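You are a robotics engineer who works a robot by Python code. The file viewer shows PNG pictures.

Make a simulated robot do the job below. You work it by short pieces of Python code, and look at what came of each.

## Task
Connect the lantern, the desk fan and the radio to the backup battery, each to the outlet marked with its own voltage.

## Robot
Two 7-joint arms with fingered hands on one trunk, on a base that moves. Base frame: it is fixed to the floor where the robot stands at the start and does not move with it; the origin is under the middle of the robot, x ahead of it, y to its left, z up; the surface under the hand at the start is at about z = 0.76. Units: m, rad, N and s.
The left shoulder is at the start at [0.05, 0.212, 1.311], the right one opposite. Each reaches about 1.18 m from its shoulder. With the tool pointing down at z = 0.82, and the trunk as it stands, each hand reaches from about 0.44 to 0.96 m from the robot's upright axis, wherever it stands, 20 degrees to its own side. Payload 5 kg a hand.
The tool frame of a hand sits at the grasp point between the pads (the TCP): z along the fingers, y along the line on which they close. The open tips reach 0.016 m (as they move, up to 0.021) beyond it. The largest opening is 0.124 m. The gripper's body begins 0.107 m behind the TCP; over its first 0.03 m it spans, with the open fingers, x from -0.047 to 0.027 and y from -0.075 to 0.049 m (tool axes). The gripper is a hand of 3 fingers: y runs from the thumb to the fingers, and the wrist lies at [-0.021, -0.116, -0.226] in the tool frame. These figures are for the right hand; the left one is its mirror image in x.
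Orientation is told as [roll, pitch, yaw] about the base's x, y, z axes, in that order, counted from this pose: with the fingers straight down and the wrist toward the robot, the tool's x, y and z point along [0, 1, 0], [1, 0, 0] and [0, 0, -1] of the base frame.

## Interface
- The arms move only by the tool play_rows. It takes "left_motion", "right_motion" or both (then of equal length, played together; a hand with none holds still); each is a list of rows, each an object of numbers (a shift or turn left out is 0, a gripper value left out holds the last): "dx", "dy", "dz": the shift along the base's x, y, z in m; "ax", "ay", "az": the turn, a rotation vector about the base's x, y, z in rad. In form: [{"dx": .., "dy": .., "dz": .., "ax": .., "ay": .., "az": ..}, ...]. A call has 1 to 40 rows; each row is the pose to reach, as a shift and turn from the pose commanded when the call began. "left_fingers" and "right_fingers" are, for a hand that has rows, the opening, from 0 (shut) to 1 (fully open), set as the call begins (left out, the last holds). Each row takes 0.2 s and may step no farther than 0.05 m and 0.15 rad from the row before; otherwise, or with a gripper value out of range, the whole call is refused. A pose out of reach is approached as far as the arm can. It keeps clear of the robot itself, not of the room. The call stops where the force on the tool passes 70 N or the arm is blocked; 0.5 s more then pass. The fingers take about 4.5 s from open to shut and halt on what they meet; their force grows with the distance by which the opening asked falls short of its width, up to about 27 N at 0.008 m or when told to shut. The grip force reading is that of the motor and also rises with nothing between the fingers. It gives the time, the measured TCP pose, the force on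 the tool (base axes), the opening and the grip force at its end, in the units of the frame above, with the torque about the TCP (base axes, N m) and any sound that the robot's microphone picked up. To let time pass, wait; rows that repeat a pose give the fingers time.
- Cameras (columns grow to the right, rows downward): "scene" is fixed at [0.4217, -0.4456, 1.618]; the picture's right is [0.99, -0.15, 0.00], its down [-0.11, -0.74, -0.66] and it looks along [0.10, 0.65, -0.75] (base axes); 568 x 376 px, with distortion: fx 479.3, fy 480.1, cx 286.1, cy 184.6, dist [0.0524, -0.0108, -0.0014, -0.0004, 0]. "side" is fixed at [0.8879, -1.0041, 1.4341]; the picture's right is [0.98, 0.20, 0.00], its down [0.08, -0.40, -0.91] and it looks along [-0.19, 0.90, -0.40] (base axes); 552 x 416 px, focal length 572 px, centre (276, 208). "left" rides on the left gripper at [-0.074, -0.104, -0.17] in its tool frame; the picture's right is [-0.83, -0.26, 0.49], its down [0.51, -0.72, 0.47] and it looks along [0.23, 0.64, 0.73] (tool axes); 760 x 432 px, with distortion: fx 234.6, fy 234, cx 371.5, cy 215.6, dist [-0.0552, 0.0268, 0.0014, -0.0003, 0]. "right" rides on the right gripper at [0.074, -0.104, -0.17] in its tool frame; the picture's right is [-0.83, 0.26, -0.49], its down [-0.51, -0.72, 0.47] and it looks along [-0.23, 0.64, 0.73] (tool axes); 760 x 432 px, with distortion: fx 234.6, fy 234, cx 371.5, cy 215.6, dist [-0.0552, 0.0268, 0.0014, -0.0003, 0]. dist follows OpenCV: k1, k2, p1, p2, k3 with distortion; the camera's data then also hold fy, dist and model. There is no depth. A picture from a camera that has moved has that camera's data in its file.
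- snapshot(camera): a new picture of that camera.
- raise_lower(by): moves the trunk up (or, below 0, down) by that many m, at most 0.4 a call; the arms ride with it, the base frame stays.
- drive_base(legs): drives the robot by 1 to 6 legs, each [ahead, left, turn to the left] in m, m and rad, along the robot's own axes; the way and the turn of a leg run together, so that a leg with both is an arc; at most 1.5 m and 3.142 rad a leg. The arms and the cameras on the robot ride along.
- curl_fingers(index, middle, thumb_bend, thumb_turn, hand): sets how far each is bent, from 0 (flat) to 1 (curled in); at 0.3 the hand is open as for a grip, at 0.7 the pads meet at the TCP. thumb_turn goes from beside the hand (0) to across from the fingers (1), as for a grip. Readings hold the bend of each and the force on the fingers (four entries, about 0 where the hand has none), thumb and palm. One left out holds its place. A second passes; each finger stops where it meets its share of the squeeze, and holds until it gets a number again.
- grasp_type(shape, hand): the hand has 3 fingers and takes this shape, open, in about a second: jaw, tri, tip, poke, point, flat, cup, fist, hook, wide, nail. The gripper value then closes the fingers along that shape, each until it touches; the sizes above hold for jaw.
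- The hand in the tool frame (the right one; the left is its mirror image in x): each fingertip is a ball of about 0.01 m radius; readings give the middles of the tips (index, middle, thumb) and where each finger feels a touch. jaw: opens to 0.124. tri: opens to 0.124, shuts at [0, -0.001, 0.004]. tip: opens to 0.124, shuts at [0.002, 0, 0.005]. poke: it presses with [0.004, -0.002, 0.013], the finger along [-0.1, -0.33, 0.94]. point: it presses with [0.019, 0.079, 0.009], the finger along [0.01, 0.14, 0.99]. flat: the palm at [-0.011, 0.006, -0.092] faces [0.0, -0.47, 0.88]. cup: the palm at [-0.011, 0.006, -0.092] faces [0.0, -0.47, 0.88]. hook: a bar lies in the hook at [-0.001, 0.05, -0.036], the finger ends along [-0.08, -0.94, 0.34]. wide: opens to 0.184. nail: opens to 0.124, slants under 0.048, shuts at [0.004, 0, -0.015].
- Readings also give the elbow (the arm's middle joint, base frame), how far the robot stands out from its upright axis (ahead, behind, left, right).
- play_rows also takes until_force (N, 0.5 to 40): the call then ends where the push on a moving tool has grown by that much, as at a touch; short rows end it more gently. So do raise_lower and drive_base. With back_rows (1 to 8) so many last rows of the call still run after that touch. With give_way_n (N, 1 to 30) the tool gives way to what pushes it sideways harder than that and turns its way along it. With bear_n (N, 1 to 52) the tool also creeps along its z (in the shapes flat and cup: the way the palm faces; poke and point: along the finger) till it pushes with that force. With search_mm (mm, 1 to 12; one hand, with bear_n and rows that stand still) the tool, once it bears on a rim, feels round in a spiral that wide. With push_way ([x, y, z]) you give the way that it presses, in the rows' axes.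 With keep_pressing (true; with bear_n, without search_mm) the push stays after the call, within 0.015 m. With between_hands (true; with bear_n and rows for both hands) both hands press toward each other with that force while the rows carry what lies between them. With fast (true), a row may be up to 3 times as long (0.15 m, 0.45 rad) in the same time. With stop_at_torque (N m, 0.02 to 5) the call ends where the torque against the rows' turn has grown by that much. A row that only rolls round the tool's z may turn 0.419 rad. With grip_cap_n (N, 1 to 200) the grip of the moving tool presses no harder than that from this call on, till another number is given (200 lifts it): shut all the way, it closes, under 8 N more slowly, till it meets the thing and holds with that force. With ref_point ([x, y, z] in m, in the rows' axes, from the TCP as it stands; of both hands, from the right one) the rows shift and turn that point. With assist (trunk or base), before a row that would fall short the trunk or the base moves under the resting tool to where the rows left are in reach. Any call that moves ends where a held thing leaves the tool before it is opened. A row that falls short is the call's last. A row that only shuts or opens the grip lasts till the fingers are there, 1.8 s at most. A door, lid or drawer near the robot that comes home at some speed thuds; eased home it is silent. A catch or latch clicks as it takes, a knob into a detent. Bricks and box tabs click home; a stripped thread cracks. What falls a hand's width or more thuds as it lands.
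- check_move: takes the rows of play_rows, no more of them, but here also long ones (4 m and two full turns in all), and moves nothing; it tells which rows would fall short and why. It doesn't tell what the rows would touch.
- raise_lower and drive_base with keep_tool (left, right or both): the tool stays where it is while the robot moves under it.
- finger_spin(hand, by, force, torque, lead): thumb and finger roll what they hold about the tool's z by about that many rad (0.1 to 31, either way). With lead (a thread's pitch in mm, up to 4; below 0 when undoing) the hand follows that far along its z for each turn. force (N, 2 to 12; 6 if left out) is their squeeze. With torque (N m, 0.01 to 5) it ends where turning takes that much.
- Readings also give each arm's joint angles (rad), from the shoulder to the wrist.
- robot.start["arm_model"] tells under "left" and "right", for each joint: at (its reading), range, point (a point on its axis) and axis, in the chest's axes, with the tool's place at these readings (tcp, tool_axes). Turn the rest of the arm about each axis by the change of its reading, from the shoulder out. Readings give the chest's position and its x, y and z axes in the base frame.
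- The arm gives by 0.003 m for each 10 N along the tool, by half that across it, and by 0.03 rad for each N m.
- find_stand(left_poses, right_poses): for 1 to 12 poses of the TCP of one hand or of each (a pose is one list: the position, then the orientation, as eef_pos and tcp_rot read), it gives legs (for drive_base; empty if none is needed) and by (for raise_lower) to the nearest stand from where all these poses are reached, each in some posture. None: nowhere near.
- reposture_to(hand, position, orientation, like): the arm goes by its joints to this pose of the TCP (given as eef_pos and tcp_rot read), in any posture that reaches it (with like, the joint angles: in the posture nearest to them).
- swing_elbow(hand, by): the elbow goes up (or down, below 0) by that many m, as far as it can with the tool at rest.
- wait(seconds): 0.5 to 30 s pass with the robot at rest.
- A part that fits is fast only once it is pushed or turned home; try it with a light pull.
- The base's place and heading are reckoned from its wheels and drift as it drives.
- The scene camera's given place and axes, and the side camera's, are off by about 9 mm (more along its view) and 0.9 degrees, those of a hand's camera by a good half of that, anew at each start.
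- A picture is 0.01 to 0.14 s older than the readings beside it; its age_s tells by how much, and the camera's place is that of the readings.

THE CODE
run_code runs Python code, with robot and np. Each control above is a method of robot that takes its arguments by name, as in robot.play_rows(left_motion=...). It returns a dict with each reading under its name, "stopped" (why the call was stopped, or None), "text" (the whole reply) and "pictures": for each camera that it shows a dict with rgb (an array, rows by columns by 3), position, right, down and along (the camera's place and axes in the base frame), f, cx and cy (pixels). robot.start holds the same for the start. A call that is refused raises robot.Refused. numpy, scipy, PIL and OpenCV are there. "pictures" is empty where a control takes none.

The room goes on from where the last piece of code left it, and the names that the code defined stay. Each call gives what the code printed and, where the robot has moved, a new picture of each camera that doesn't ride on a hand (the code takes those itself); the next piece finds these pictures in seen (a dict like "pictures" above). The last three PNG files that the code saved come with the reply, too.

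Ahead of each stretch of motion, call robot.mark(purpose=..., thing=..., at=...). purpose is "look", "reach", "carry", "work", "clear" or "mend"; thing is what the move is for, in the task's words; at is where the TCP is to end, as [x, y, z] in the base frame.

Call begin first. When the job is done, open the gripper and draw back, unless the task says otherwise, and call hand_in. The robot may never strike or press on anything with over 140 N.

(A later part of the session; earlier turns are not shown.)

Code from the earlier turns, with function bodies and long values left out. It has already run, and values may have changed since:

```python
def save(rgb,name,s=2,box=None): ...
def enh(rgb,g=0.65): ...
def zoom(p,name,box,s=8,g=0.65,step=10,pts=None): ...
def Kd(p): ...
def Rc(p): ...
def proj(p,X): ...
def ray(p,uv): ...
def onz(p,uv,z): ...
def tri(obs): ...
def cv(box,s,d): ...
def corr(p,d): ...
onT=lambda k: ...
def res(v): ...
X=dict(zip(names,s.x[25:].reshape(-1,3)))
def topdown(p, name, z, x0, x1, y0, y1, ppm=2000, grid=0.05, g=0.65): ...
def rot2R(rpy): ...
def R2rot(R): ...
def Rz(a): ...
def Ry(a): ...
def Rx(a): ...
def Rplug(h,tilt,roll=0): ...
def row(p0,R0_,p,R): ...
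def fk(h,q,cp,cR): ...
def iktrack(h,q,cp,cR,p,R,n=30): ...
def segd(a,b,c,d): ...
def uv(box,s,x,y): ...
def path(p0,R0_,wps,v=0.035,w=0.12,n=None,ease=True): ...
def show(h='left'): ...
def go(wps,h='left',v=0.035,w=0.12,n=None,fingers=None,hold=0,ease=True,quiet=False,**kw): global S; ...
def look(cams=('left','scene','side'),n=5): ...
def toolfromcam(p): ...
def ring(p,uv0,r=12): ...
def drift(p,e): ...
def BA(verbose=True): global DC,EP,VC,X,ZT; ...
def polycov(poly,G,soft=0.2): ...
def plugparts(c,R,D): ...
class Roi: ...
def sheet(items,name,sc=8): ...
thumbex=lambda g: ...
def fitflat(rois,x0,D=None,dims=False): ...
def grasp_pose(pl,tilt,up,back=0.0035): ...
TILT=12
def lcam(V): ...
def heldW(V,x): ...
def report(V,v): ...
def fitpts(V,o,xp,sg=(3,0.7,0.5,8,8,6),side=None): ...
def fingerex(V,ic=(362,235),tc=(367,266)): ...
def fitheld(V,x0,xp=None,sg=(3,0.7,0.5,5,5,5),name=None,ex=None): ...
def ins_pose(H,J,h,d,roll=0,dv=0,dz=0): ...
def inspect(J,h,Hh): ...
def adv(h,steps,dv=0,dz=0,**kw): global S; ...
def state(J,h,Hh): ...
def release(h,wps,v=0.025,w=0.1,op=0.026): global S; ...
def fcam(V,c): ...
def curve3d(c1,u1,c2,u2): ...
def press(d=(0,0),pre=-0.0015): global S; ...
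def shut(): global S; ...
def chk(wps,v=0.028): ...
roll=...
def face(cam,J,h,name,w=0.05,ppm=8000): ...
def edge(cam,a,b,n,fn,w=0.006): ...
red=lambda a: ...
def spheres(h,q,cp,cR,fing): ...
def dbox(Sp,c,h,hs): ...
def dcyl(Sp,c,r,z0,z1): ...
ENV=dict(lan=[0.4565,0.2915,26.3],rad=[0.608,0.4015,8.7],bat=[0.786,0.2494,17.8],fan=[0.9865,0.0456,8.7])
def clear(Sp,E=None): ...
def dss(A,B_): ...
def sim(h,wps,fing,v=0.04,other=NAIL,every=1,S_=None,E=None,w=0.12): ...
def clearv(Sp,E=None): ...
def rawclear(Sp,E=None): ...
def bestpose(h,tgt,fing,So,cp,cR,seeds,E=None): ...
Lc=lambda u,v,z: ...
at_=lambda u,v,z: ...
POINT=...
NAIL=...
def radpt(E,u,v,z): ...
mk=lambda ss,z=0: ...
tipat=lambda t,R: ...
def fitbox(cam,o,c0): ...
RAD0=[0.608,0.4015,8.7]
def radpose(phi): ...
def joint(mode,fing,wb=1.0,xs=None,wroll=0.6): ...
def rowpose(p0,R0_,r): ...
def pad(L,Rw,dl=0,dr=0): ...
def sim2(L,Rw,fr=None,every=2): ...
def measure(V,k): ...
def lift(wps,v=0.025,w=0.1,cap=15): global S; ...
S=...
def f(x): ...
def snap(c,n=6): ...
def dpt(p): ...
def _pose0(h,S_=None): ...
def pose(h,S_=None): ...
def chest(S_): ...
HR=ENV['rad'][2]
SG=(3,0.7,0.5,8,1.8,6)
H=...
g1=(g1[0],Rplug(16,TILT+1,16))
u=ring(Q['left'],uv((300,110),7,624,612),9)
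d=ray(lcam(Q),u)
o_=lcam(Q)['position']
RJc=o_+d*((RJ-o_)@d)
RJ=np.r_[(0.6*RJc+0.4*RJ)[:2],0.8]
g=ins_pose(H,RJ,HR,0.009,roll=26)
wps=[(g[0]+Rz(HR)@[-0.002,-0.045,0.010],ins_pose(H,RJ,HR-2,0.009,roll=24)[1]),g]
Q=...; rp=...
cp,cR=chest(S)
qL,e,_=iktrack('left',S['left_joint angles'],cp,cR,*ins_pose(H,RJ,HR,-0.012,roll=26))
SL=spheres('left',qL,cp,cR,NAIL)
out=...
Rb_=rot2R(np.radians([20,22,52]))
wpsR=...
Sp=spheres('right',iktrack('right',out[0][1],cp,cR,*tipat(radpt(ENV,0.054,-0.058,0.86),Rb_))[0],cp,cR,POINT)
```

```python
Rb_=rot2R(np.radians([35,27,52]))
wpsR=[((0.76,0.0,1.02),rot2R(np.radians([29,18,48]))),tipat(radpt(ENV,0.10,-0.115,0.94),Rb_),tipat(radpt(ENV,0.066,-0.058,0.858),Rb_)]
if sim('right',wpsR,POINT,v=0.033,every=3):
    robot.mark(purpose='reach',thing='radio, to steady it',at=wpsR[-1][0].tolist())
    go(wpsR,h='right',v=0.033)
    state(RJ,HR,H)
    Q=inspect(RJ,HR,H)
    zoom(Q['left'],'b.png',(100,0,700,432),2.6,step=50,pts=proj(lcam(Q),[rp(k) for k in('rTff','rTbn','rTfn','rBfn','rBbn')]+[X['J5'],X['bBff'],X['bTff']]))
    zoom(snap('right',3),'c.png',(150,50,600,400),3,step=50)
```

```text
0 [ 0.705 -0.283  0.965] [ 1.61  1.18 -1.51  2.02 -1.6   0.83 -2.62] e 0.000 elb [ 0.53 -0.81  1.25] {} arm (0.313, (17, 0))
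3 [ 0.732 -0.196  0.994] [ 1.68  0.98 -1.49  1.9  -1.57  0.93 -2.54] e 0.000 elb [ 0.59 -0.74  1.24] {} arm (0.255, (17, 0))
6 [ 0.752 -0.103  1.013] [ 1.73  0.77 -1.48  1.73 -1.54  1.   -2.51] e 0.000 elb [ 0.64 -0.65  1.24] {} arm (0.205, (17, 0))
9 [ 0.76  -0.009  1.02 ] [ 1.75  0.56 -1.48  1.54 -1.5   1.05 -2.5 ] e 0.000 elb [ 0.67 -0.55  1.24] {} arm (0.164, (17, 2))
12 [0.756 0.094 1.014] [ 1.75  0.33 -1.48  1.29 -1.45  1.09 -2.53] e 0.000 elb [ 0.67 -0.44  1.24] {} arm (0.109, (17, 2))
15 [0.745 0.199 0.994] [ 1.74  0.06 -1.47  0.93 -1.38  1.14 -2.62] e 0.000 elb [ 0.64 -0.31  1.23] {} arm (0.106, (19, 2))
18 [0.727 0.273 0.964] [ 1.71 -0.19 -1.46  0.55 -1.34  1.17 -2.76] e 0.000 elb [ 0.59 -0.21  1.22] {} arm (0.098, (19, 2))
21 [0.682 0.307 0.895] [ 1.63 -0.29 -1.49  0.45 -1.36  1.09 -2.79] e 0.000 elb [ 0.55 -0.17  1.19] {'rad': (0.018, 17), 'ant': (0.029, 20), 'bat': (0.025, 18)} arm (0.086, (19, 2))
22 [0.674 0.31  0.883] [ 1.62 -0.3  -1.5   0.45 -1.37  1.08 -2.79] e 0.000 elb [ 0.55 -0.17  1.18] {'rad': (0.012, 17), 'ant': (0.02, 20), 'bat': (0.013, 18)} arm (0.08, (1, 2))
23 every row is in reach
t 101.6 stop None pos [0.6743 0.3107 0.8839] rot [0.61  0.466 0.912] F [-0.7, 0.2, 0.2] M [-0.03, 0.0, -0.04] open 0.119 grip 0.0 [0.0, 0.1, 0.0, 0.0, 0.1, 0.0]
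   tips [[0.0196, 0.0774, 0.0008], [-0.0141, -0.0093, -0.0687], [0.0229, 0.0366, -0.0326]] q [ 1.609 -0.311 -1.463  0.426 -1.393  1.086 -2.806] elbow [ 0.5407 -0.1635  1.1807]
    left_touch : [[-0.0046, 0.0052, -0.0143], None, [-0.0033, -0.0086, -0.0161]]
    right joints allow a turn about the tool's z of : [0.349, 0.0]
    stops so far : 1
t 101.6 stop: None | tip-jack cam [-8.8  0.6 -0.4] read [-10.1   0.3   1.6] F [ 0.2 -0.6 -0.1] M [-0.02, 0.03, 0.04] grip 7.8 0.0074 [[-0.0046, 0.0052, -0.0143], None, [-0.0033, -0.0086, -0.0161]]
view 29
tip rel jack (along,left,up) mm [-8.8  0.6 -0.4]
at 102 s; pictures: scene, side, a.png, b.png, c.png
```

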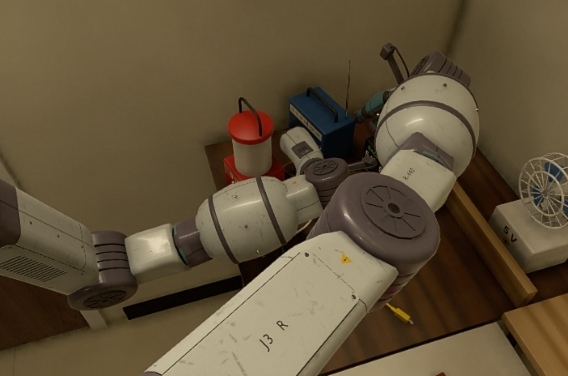

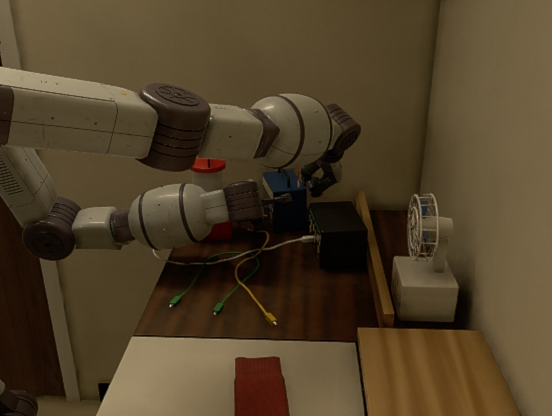

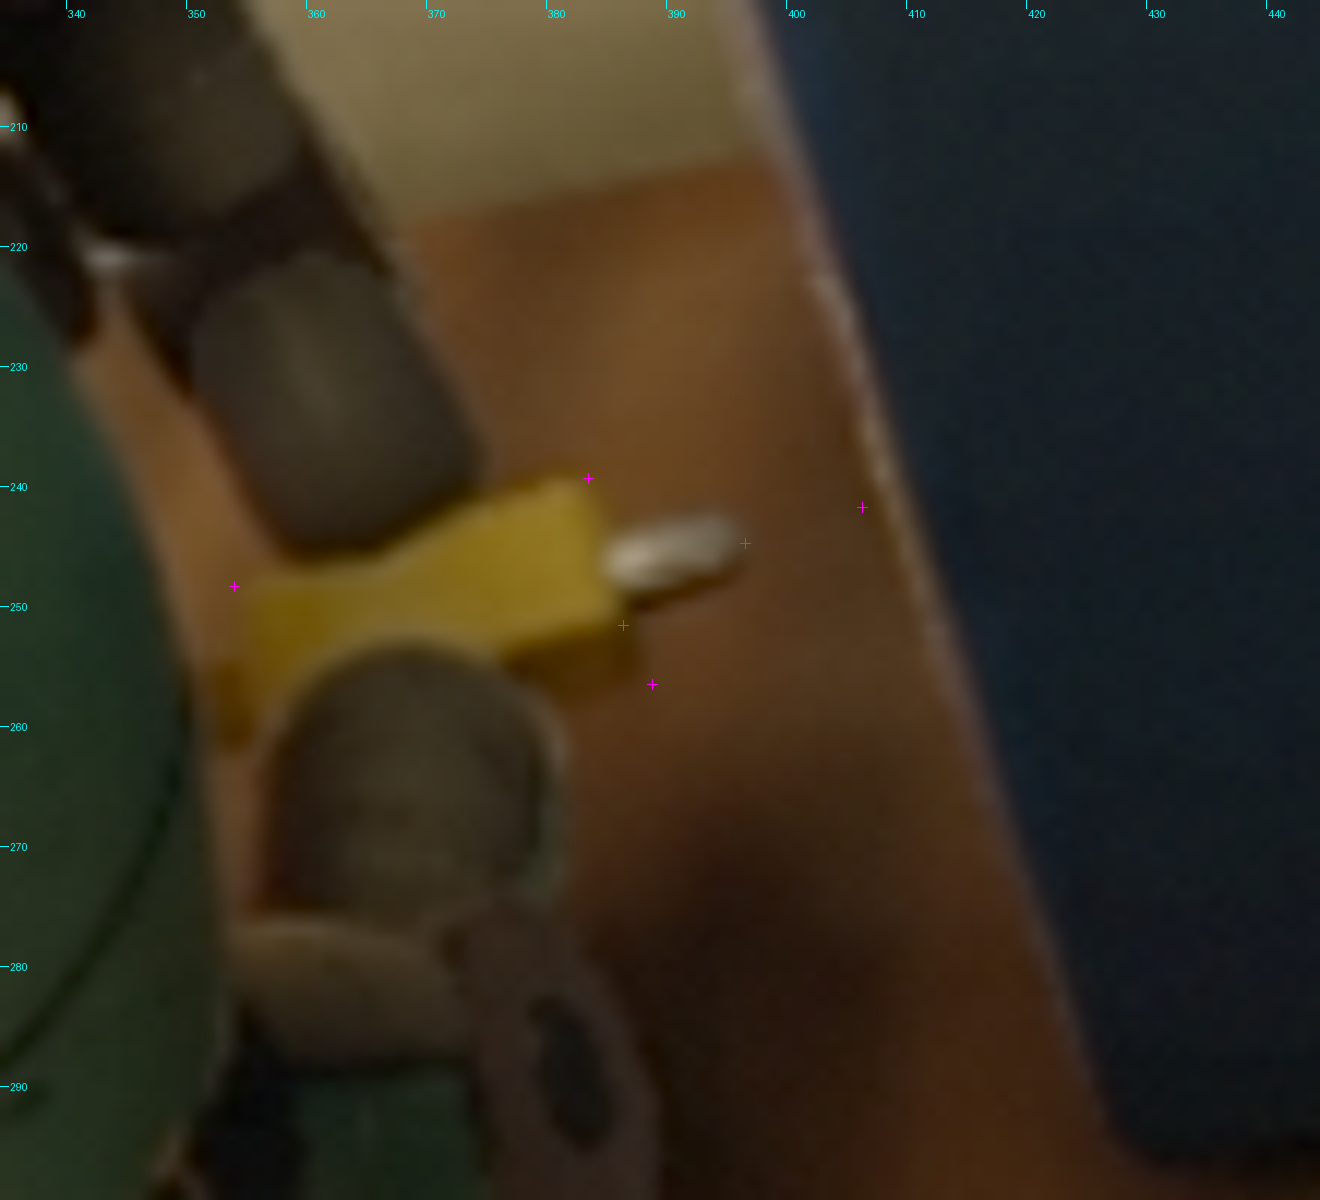

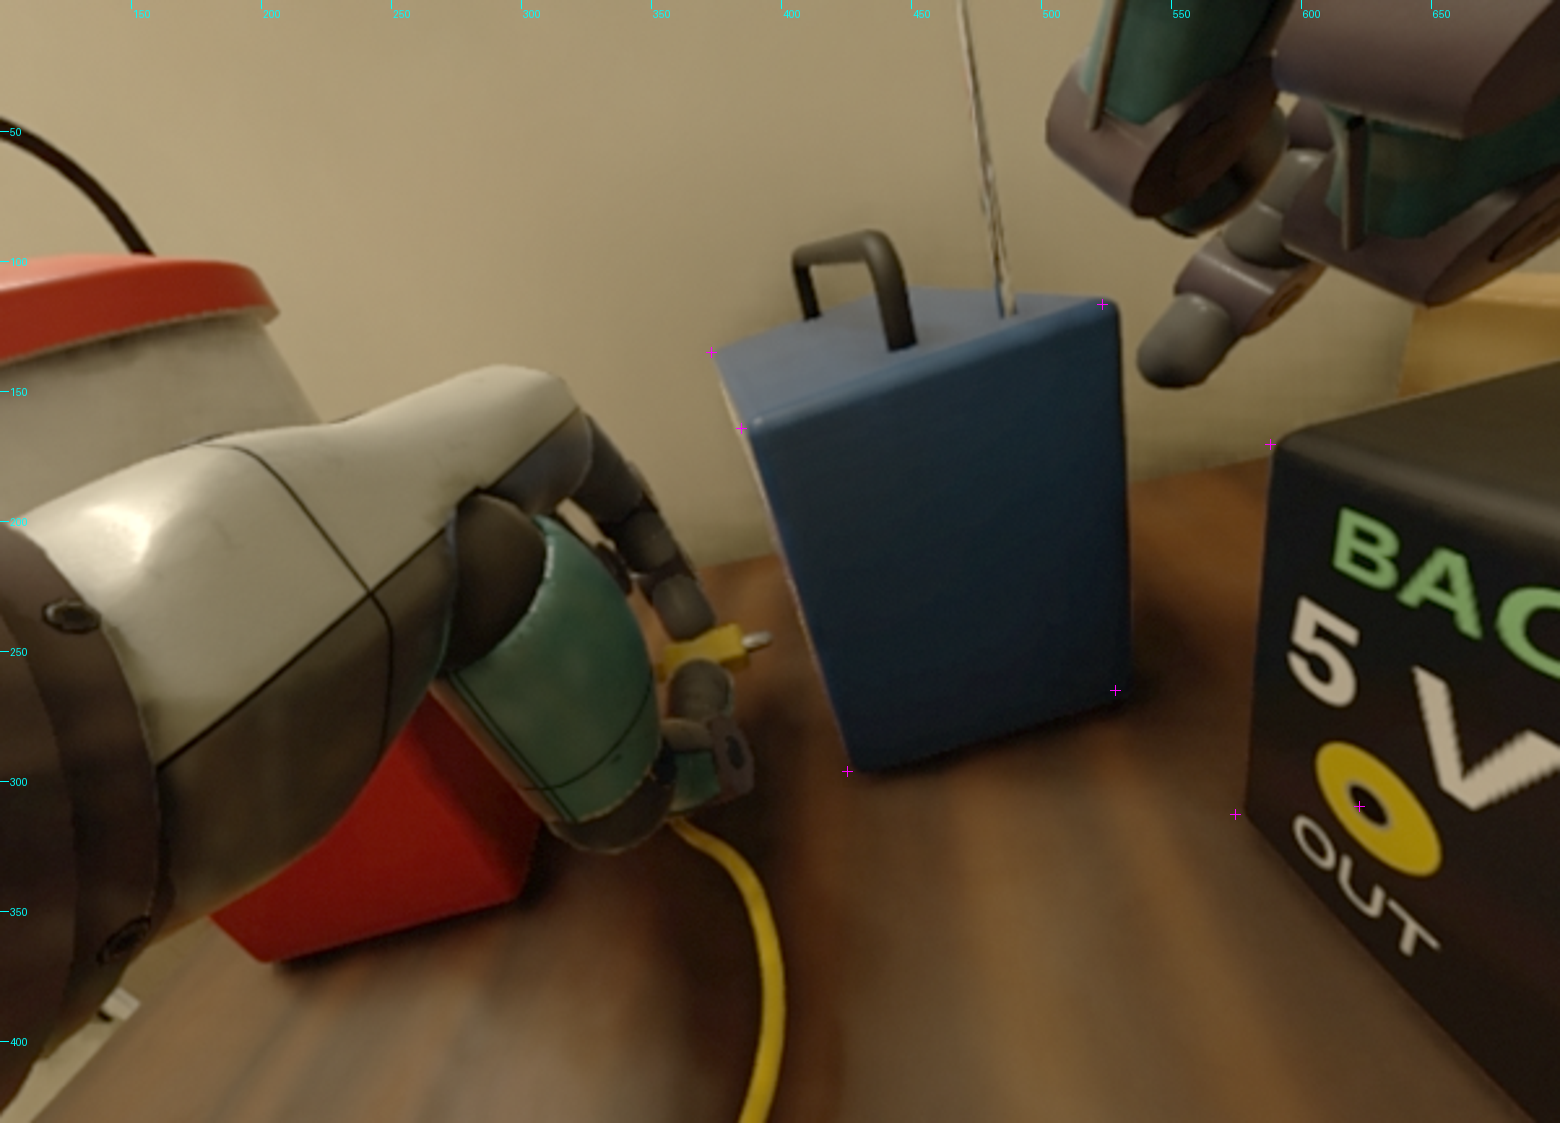

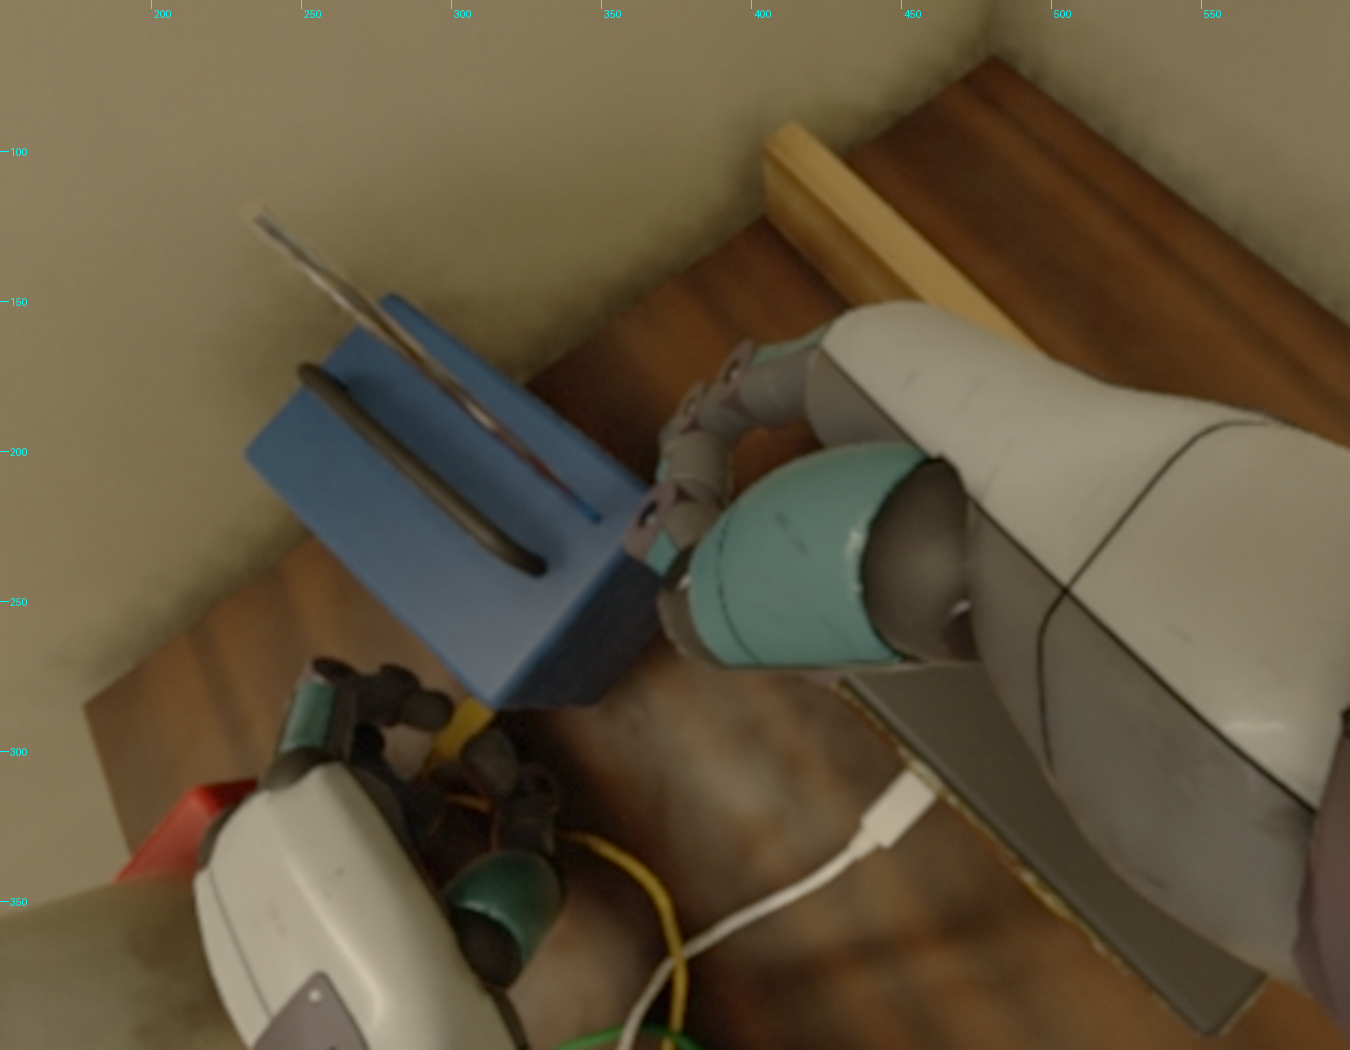

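```python
go([tipat(radpt(ENV,0.0525,-0.058,0.857),Rb_)],h='right',v=0.0025,ease=False,until_force=1.5)
robot.mark(purpose='work',thing='yellow cable plug into the radio',at=ins_pose(H,RJ,HR,-0.012,roll=26)[0].tolist())
adv(HR,[3,6,9,10.5,12,13.5,15,16.5],dv=0.2,dz=0.4,until_force=4);state(RJ,HR,H);print(S['right_force'],S['right_finger forces'])
Q=inspect(RJ,HR,H)
zoom(Q['left'],'b.png',(100,0,700,432),2.6,step=50,pts=proj(lcam(Q),[rp(k) for k in('rTff','rTbn','rTfn','rBfn','rBbn')]+[X['J5'],X['bBff'],X['bTff']]))
```

```text
t 104.3 stop stopped in row 7 (right hand): the force on the tool changed by as much as was asked; the commanded pose now lies on the row's line, as far along as the tool got pos [0.6587 0.3087 0.8797] rot [0.61  0.472 0.908] F [1.9, 0.8, 0.1] M [0.02, -0.06, -0.09] open 0.0001 grip 0.1 [1.5, 0.0, 0.0, 0.0, 0.0, 0.1]
   tips [[0.0189, 0.078, 0.0001], [-0.0141, -0.0093, -0.0687], [0.0229, 0.0366, -0.0326]] q [ 1.6   -0.251 -1.489  0.569 -1.419  1.061 -2.709] elbow [ 0.5535 -0.1873  1.1717]
    left_touch : [[-0.0049, 0.0057, -0.0147], None, [-0.0042, -0.0081, -0.0156]]
    right_touch : [[0.0204, 0.0716, 0.0048], None, None]
    right joints allow a turn about the tool's z of : [0.524, -0.175]
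    stops so far : 1
    stopped in row 7 (right hand) : the force on the tool changed by as much as was asked; the commanded pose now lies on the row's line, as far along as the tool got
t 106.5 stop: stopped in row 8 (left hand): the force on the tool changed by as much as was asked; the commanded pose now lies on the row's line, as far along as the tool got | tip-jack cam [ 5.4 -0.1  0.5] read [ 4.3 -0.1  1.8] F [-1.6 -2.   0. ] M [-0.02, 0.01, -0.07] grip 15.1 0.0065 [[-0.0021, 0.0057, -0.0113], None, [-0.003, -0.01, -0.0119]]
    right_touch : [[0.0198, 0.0705, 0.0049], None, None]
    stopped in row 8 (left hand) : the force on the tool changed by as much as was asked; the commanded pose now lies on the row's line, as far along as the tool got
[1.4, 1.7, -0.8] [2.2, 0.0, 0.1, 0.0, 0.0, 0.0]
view 30
tip rel jack (along,left,up) mm [ 5.4 -0.1  0.5]
at 107 s; pictures: scene, side, a.png, b.png
```

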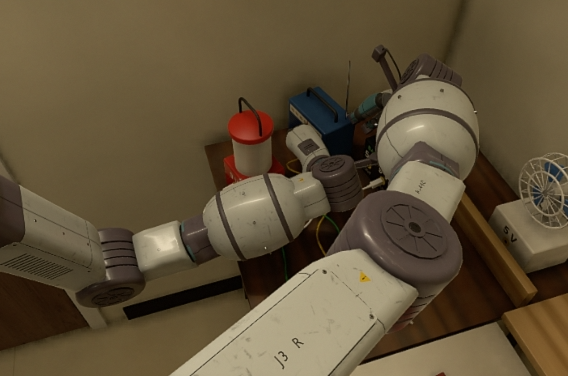

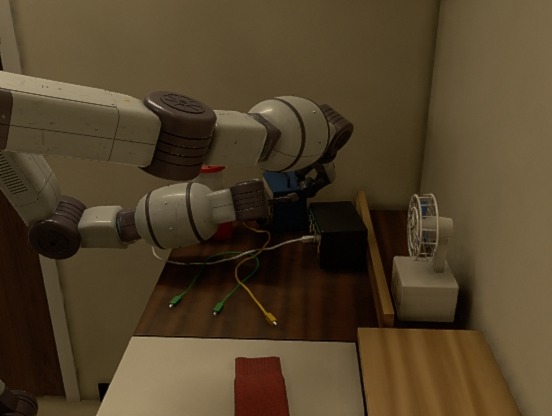

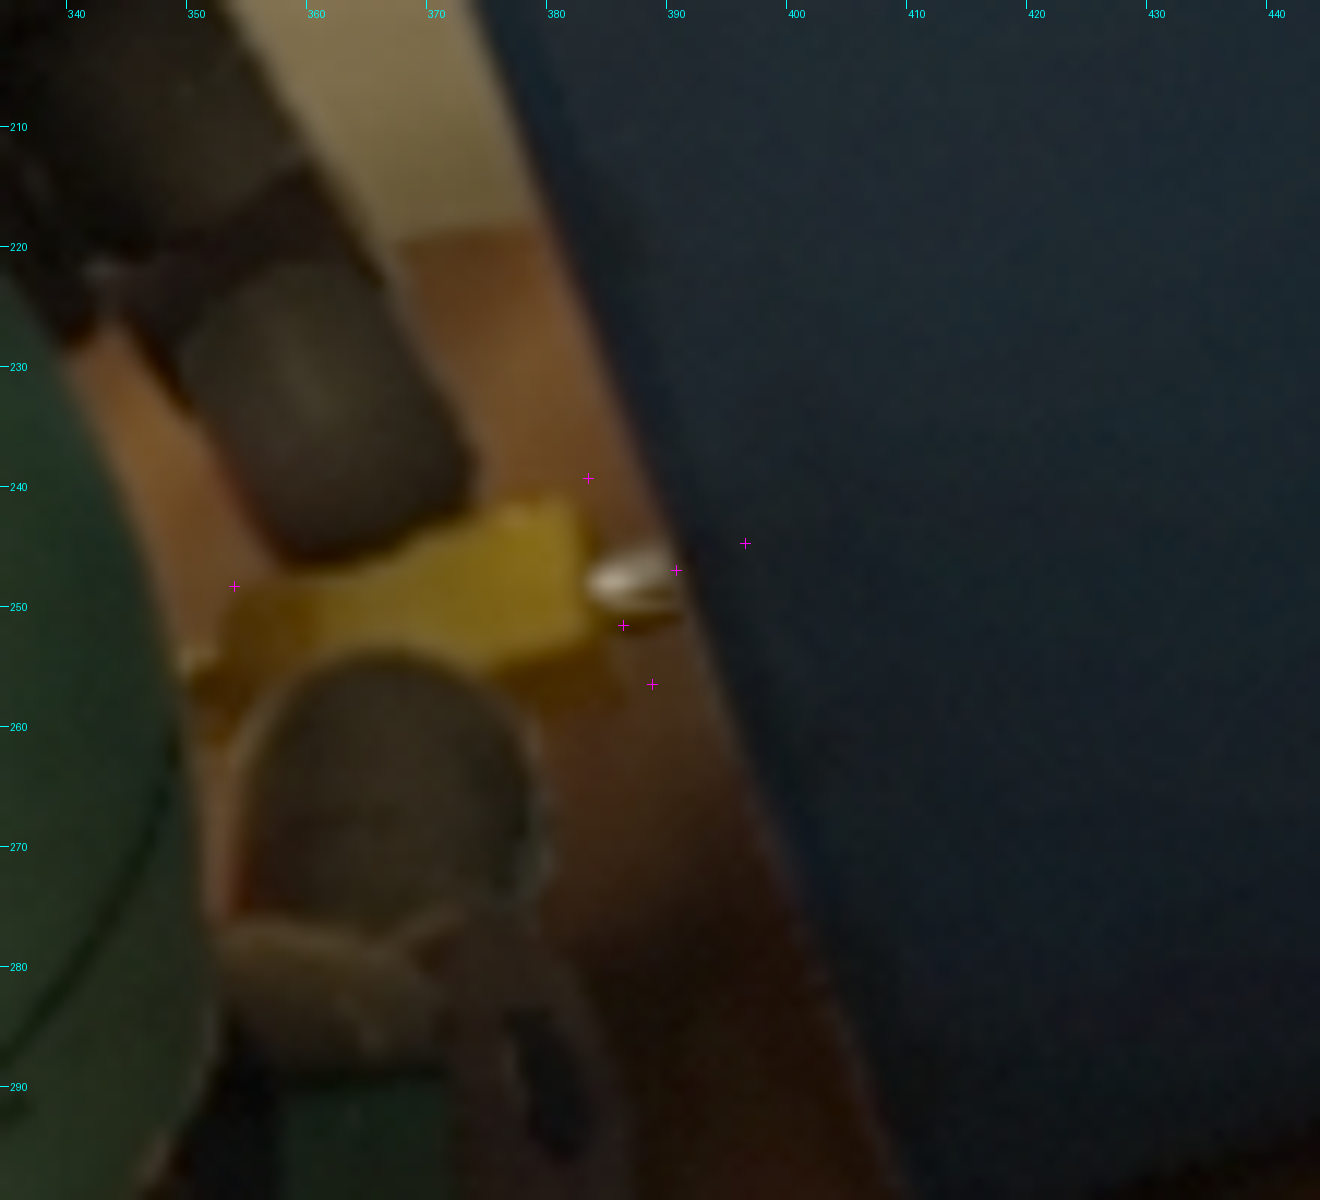

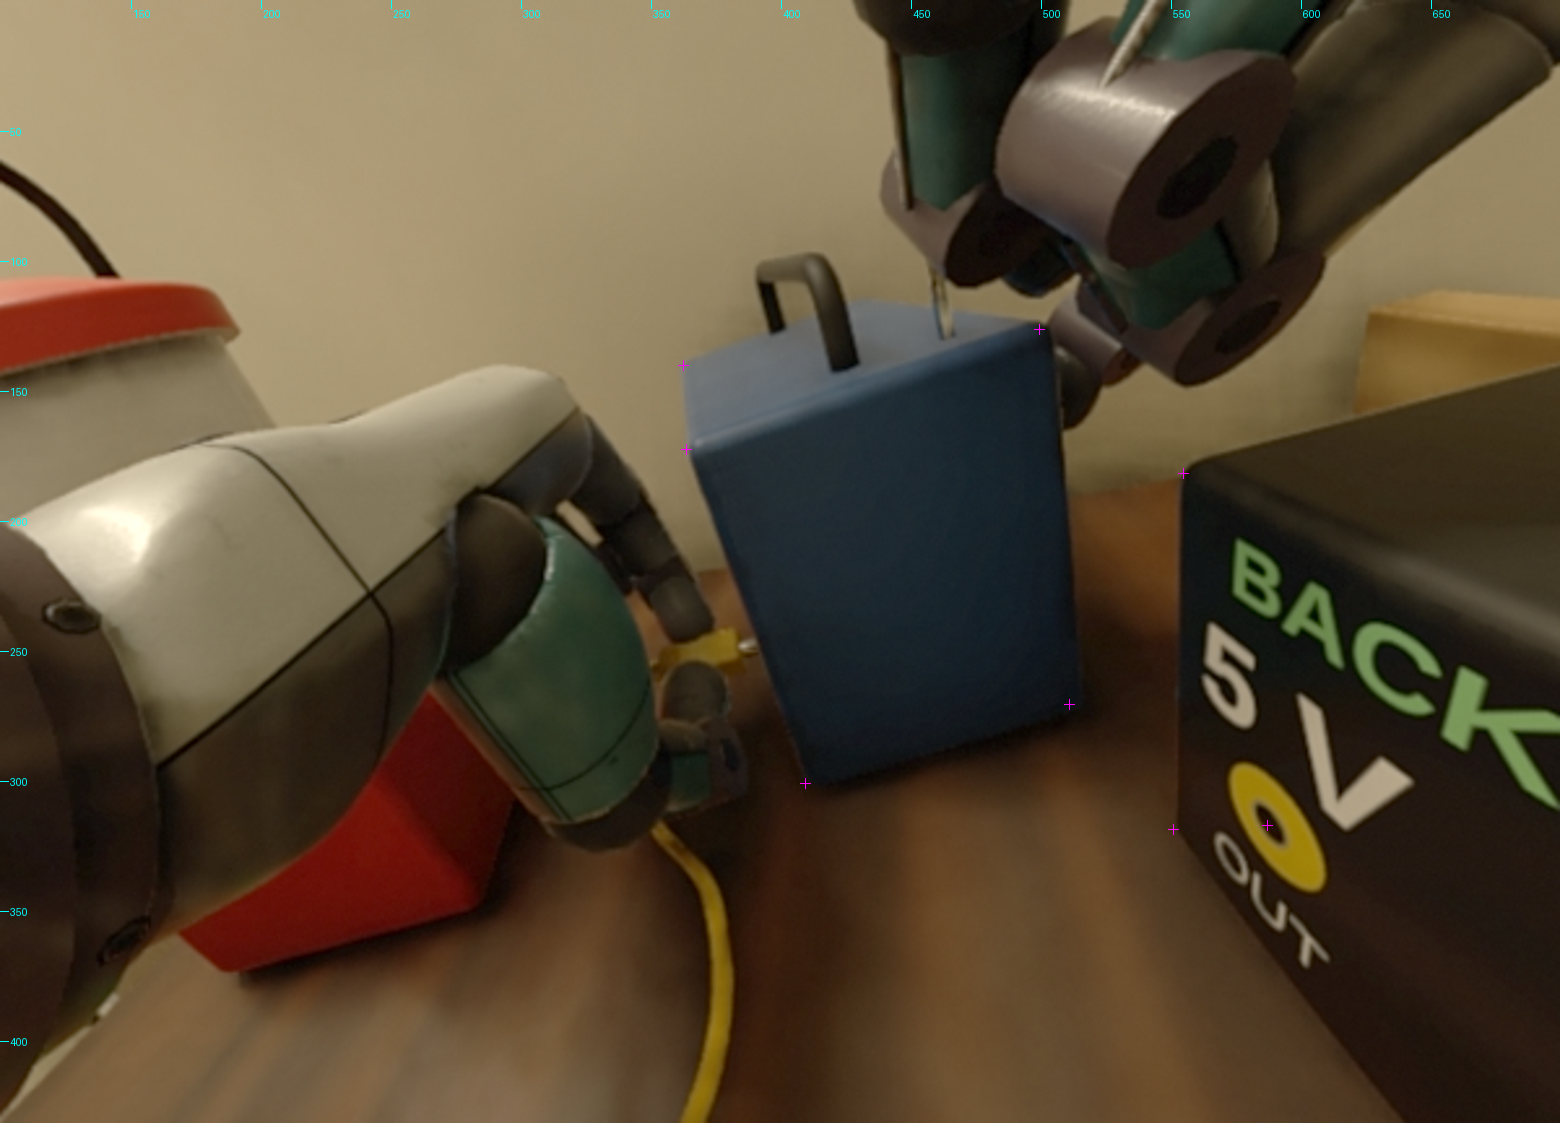

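```python
import inspect as _i
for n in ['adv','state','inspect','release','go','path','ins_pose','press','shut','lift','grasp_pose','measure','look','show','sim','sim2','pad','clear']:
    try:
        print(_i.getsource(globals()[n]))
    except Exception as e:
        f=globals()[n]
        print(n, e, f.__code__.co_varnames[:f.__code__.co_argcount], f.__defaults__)
print(S['text'])
```

```text
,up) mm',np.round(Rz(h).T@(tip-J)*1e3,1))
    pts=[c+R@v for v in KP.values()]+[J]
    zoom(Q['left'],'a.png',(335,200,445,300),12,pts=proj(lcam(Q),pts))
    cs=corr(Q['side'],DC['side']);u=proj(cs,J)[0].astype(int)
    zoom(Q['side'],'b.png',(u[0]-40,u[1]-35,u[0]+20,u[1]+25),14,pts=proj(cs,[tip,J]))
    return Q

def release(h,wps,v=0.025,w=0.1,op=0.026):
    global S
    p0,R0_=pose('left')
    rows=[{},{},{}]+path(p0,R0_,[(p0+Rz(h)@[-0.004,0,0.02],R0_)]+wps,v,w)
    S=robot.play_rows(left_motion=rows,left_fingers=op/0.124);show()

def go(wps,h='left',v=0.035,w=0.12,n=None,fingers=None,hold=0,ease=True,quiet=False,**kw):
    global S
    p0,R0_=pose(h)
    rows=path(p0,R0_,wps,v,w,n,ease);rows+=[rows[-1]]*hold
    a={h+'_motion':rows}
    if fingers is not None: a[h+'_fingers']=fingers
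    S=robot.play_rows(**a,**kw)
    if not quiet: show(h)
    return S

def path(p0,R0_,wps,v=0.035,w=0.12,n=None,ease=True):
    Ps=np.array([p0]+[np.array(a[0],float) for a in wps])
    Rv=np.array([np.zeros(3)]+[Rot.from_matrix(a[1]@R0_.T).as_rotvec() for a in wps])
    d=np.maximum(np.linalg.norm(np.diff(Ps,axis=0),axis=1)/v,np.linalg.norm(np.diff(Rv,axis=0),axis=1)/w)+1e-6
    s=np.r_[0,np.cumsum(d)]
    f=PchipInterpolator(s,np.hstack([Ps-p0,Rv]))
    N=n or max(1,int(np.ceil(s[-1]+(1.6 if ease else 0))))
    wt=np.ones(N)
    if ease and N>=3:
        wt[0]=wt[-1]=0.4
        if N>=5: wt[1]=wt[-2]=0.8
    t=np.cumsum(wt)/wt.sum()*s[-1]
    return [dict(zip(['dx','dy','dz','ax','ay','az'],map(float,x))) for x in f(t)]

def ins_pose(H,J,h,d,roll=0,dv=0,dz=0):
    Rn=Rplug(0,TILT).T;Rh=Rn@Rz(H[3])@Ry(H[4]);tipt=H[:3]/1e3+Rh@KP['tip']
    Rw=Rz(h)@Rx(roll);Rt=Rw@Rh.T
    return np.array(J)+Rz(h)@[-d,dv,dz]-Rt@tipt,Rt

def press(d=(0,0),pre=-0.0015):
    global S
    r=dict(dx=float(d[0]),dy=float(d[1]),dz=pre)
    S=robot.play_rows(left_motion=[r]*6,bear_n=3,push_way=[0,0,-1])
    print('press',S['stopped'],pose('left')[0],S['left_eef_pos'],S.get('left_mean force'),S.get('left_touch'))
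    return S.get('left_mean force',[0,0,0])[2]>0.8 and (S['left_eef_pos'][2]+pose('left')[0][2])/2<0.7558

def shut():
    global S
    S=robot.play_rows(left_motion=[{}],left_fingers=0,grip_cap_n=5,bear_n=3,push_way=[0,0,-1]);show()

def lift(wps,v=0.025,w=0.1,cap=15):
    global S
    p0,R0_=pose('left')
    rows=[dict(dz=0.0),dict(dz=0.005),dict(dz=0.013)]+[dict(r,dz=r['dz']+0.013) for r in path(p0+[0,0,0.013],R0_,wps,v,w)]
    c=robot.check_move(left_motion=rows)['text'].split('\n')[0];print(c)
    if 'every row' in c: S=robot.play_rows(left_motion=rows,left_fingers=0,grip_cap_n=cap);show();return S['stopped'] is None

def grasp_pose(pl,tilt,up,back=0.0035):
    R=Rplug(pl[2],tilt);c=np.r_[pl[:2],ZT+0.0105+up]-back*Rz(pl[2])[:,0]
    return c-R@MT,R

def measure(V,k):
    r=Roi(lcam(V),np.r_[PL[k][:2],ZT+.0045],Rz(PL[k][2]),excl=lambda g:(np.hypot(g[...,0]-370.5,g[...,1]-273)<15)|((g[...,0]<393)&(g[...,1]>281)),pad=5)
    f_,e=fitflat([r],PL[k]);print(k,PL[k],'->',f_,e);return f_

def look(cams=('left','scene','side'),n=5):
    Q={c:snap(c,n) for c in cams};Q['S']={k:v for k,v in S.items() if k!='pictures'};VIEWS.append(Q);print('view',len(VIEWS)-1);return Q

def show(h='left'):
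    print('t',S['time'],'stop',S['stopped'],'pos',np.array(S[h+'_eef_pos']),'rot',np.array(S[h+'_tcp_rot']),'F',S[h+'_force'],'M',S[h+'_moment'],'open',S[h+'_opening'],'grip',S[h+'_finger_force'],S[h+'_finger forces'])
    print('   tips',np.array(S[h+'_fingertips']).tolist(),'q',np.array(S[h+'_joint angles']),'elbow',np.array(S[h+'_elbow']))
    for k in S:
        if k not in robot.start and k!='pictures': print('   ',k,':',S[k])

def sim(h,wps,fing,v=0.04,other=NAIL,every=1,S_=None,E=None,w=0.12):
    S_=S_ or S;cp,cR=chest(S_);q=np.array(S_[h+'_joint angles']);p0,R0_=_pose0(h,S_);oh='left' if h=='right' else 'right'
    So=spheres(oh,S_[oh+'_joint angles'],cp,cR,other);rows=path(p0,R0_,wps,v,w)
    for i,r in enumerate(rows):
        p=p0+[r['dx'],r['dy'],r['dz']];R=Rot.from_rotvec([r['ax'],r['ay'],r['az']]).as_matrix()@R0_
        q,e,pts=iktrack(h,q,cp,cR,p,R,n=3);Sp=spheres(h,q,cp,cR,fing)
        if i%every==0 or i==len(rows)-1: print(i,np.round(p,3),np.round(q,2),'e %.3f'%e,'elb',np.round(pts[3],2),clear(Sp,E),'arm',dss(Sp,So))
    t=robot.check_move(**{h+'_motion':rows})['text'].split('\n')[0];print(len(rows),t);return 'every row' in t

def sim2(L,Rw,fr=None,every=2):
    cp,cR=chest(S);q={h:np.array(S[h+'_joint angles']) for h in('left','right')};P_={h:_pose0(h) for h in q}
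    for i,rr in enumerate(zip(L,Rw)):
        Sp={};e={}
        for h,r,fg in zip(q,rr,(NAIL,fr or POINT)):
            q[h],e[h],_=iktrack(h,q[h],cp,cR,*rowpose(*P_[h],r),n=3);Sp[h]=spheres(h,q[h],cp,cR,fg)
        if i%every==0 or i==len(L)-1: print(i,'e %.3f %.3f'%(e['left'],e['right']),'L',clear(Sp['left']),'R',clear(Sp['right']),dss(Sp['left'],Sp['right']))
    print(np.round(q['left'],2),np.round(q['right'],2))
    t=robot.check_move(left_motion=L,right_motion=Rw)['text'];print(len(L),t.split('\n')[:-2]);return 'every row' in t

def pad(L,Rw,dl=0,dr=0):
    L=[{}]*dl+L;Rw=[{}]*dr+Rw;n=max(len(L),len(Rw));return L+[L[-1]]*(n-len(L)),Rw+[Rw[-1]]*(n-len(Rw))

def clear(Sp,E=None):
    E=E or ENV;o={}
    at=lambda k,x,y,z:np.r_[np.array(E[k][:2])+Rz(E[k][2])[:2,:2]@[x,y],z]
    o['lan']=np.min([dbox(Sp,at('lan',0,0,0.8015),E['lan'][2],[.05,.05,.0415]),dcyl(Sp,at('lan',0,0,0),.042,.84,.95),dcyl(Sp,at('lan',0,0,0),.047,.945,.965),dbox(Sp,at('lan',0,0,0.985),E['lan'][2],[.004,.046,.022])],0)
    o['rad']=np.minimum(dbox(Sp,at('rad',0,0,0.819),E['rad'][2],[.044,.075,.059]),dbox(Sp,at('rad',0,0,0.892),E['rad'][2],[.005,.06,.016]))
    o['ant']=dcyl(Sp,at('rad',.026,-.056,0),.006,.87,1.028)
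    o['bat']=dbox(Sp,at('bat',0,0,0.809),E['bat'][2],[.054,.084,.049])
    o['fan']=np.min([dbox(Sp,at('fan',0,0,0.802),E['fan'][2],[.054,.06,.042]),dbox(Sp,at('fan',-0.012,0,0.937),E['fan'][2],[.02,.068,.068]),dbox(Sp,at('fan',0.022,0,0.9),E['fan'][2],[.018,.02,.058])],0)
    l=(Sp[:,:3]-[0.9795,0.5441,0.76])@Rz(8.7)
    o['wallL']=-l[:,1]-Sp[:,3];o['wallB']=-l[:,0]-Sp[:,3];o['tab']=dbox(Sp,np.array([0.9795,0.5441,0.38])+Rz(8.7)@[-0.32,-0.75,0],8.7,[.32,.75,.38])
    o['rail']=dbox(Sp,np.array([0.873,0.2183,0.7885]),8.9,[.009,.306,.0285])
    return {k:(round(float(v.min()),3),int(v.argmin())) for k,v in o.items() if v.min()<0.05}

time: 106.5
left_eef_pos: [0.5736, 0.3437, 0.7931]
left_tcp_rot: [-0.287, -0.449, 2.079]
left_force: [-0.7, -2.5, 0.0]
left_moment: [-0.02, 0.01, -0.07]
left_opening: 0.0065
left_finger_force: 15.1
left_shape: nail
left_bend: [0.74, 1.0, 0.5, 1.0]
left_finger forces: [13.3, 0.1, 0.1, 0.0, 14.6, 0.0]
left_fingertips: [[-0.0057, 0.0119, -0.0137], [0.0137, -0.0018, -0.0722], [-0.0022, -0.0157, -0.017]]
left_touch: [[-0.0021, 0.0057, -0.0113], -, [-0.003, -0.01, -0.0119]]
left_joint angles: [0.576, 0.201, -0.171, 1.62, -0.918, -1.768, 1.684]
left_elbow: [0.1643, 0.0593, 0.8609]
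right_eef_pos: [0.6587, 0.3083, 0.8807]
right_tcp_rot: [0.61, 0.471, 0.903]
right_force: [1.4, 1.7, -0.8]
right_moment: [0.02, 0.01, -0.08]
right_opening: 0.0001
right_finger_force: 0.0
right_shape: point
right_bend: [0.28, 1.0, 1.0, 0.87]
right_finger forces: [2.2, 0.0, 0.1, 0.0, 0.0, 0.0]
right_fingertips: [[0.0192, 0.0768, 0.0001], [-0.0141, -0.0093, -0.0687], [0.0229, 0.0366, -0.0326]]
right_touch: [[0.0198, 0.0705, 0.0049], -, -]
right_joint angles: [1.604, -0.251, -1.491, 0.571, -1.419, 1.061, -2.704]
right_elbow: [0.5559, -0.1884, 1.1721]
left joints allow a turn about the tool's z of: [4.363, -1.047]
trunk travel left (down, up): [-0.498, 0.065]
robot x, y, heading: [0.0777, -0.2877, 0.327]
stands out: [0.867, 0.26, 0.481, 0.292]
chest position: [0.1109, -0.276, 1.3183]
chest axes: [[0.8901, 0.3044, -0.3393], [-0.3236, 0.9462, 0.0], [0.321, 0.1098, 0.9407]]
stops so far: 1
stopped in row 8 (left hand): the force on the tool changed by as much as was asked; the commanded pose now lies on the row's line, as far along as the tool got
at 107 s; pictures: none, as the robot has not moved
```

```python
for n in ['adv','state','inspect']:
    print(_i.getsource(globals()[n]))
print(H,RJ,HR,roll)
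Q=inspect(RJ,HR,H)
from PIL import Image
Image.fromarray(Q['scene']['rgb'].astype(np.uint8)).resize((1136,752)).save('c.png')
```

```text
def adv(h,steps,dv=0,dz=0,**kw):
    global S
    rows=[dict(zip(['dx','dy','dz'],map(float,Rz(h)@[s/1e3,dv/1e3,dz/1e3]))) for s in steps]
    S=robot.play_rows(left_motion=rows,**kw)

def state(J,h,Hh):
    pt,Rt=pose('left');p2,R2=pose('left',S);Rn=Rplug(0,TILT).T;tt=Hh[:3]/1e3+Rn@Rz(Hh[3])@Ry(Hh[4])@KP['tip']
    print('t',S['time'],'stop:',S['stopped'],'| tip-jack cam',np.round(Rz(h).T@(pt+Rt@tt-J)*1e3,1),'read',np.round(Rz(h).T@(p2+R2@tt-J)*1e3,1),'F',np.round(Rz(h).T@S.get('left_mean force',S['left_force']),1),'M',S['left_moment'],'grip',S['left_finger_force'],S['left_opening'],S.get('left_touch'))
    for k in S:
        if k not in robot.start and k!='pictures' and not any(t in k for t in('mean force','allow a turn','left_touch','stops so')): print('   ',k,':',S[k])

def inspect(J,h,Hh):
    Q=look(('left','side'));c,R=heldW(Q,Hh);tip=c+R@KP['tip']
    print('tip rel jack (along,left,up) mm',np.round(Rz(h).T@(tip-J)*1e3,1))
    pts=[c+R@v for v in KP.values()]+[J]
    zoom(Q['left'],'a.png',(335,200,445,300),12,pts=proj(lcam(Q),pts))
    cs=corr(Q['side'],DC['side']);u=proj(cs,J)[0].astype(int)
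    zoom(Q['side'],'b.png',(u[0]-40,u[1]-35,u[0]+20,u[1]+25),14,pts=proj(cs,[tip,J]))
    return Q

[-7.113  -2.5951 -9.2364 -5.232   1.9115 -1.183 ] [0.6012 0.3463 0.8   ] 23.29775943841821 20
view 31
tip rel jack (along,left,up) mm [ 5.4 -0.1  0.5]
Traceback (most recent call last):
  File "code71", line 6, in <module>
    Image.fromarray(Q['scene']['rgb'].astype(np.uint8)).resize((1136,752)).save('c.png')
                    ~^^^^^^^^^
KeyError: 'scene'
at 107 s; pictures: a.png, b.png
```

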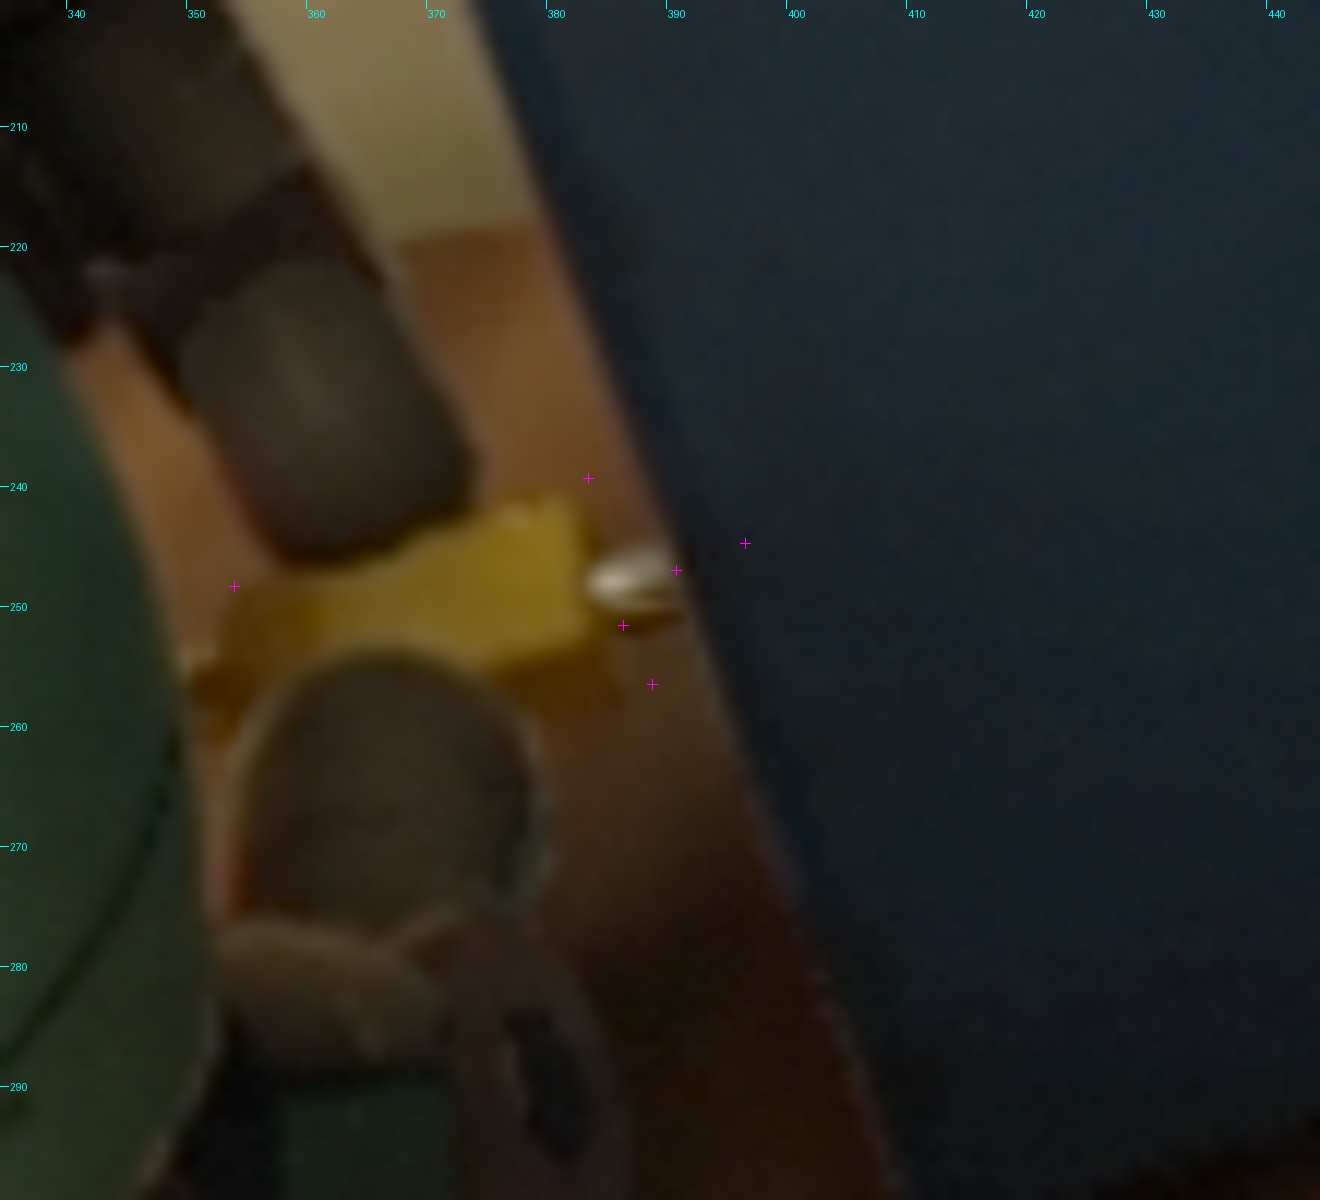

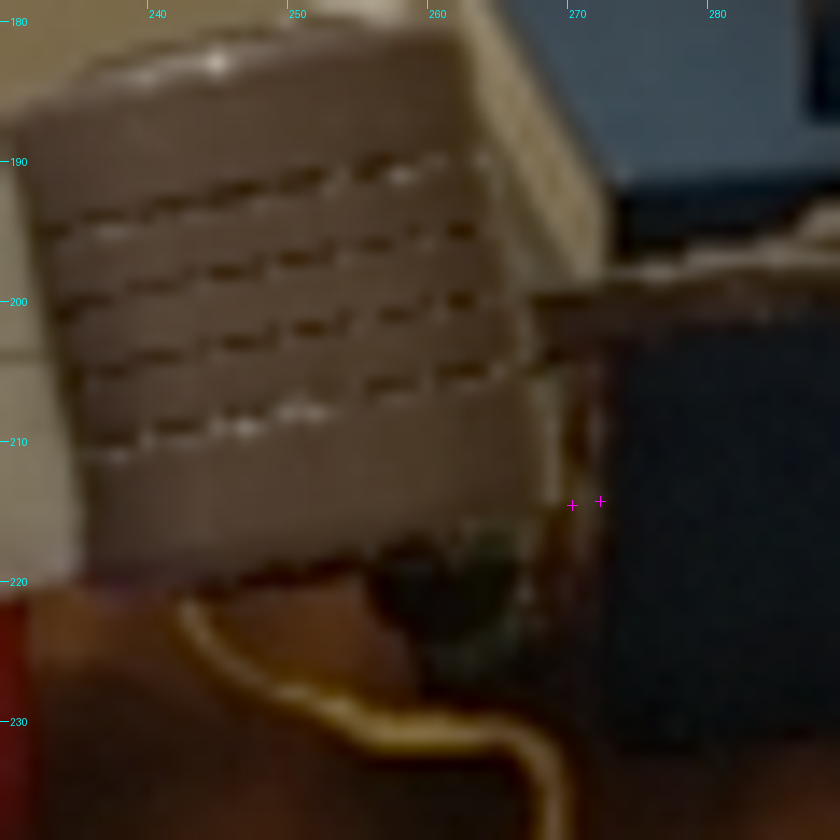

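```python
p,_=pose('left')
robot.mark(purpose='work',thing='yellow plug into the radio',at=list(map(float,p+Rz(HR)@[0.009,0,0])))
adv(HR,[1,2,3,4,5,6,7,8,9,10],dv=-0.5,until_force=10)
state(RJ,HR,H);print('R',S['right_force'],S['right_finger forces'],S['right_eef_pos'])
Q=inspect(RJ,HR,H)
```

```text
t 109.0 stop: None | tip-jack cam [11.3 -0.2  0.1] read [9.2 0.5 0.7] F [-9.3 -3.5  1.1] M [0.02, -0.11, -0.09] grip 17.9 0.0071 [[-0.0021, 0.0047, -0.0097], None, [-0.0026, -0.0091, -0.0121]]
    right_touch : [[0.0195, 0.0732, 0.0035], None, None]
R [4.0, 2.9, -1.9] [4.9, 0.0, 0.1, 0.0, 0.1, 0.0] [0.6595, 0.3091, 0.8834]
view 32
tip rel jack (along,left,up) mm [11.3 -0.2  0.1]
at 109 s; pictures: scene, side, a.png, b.png
```

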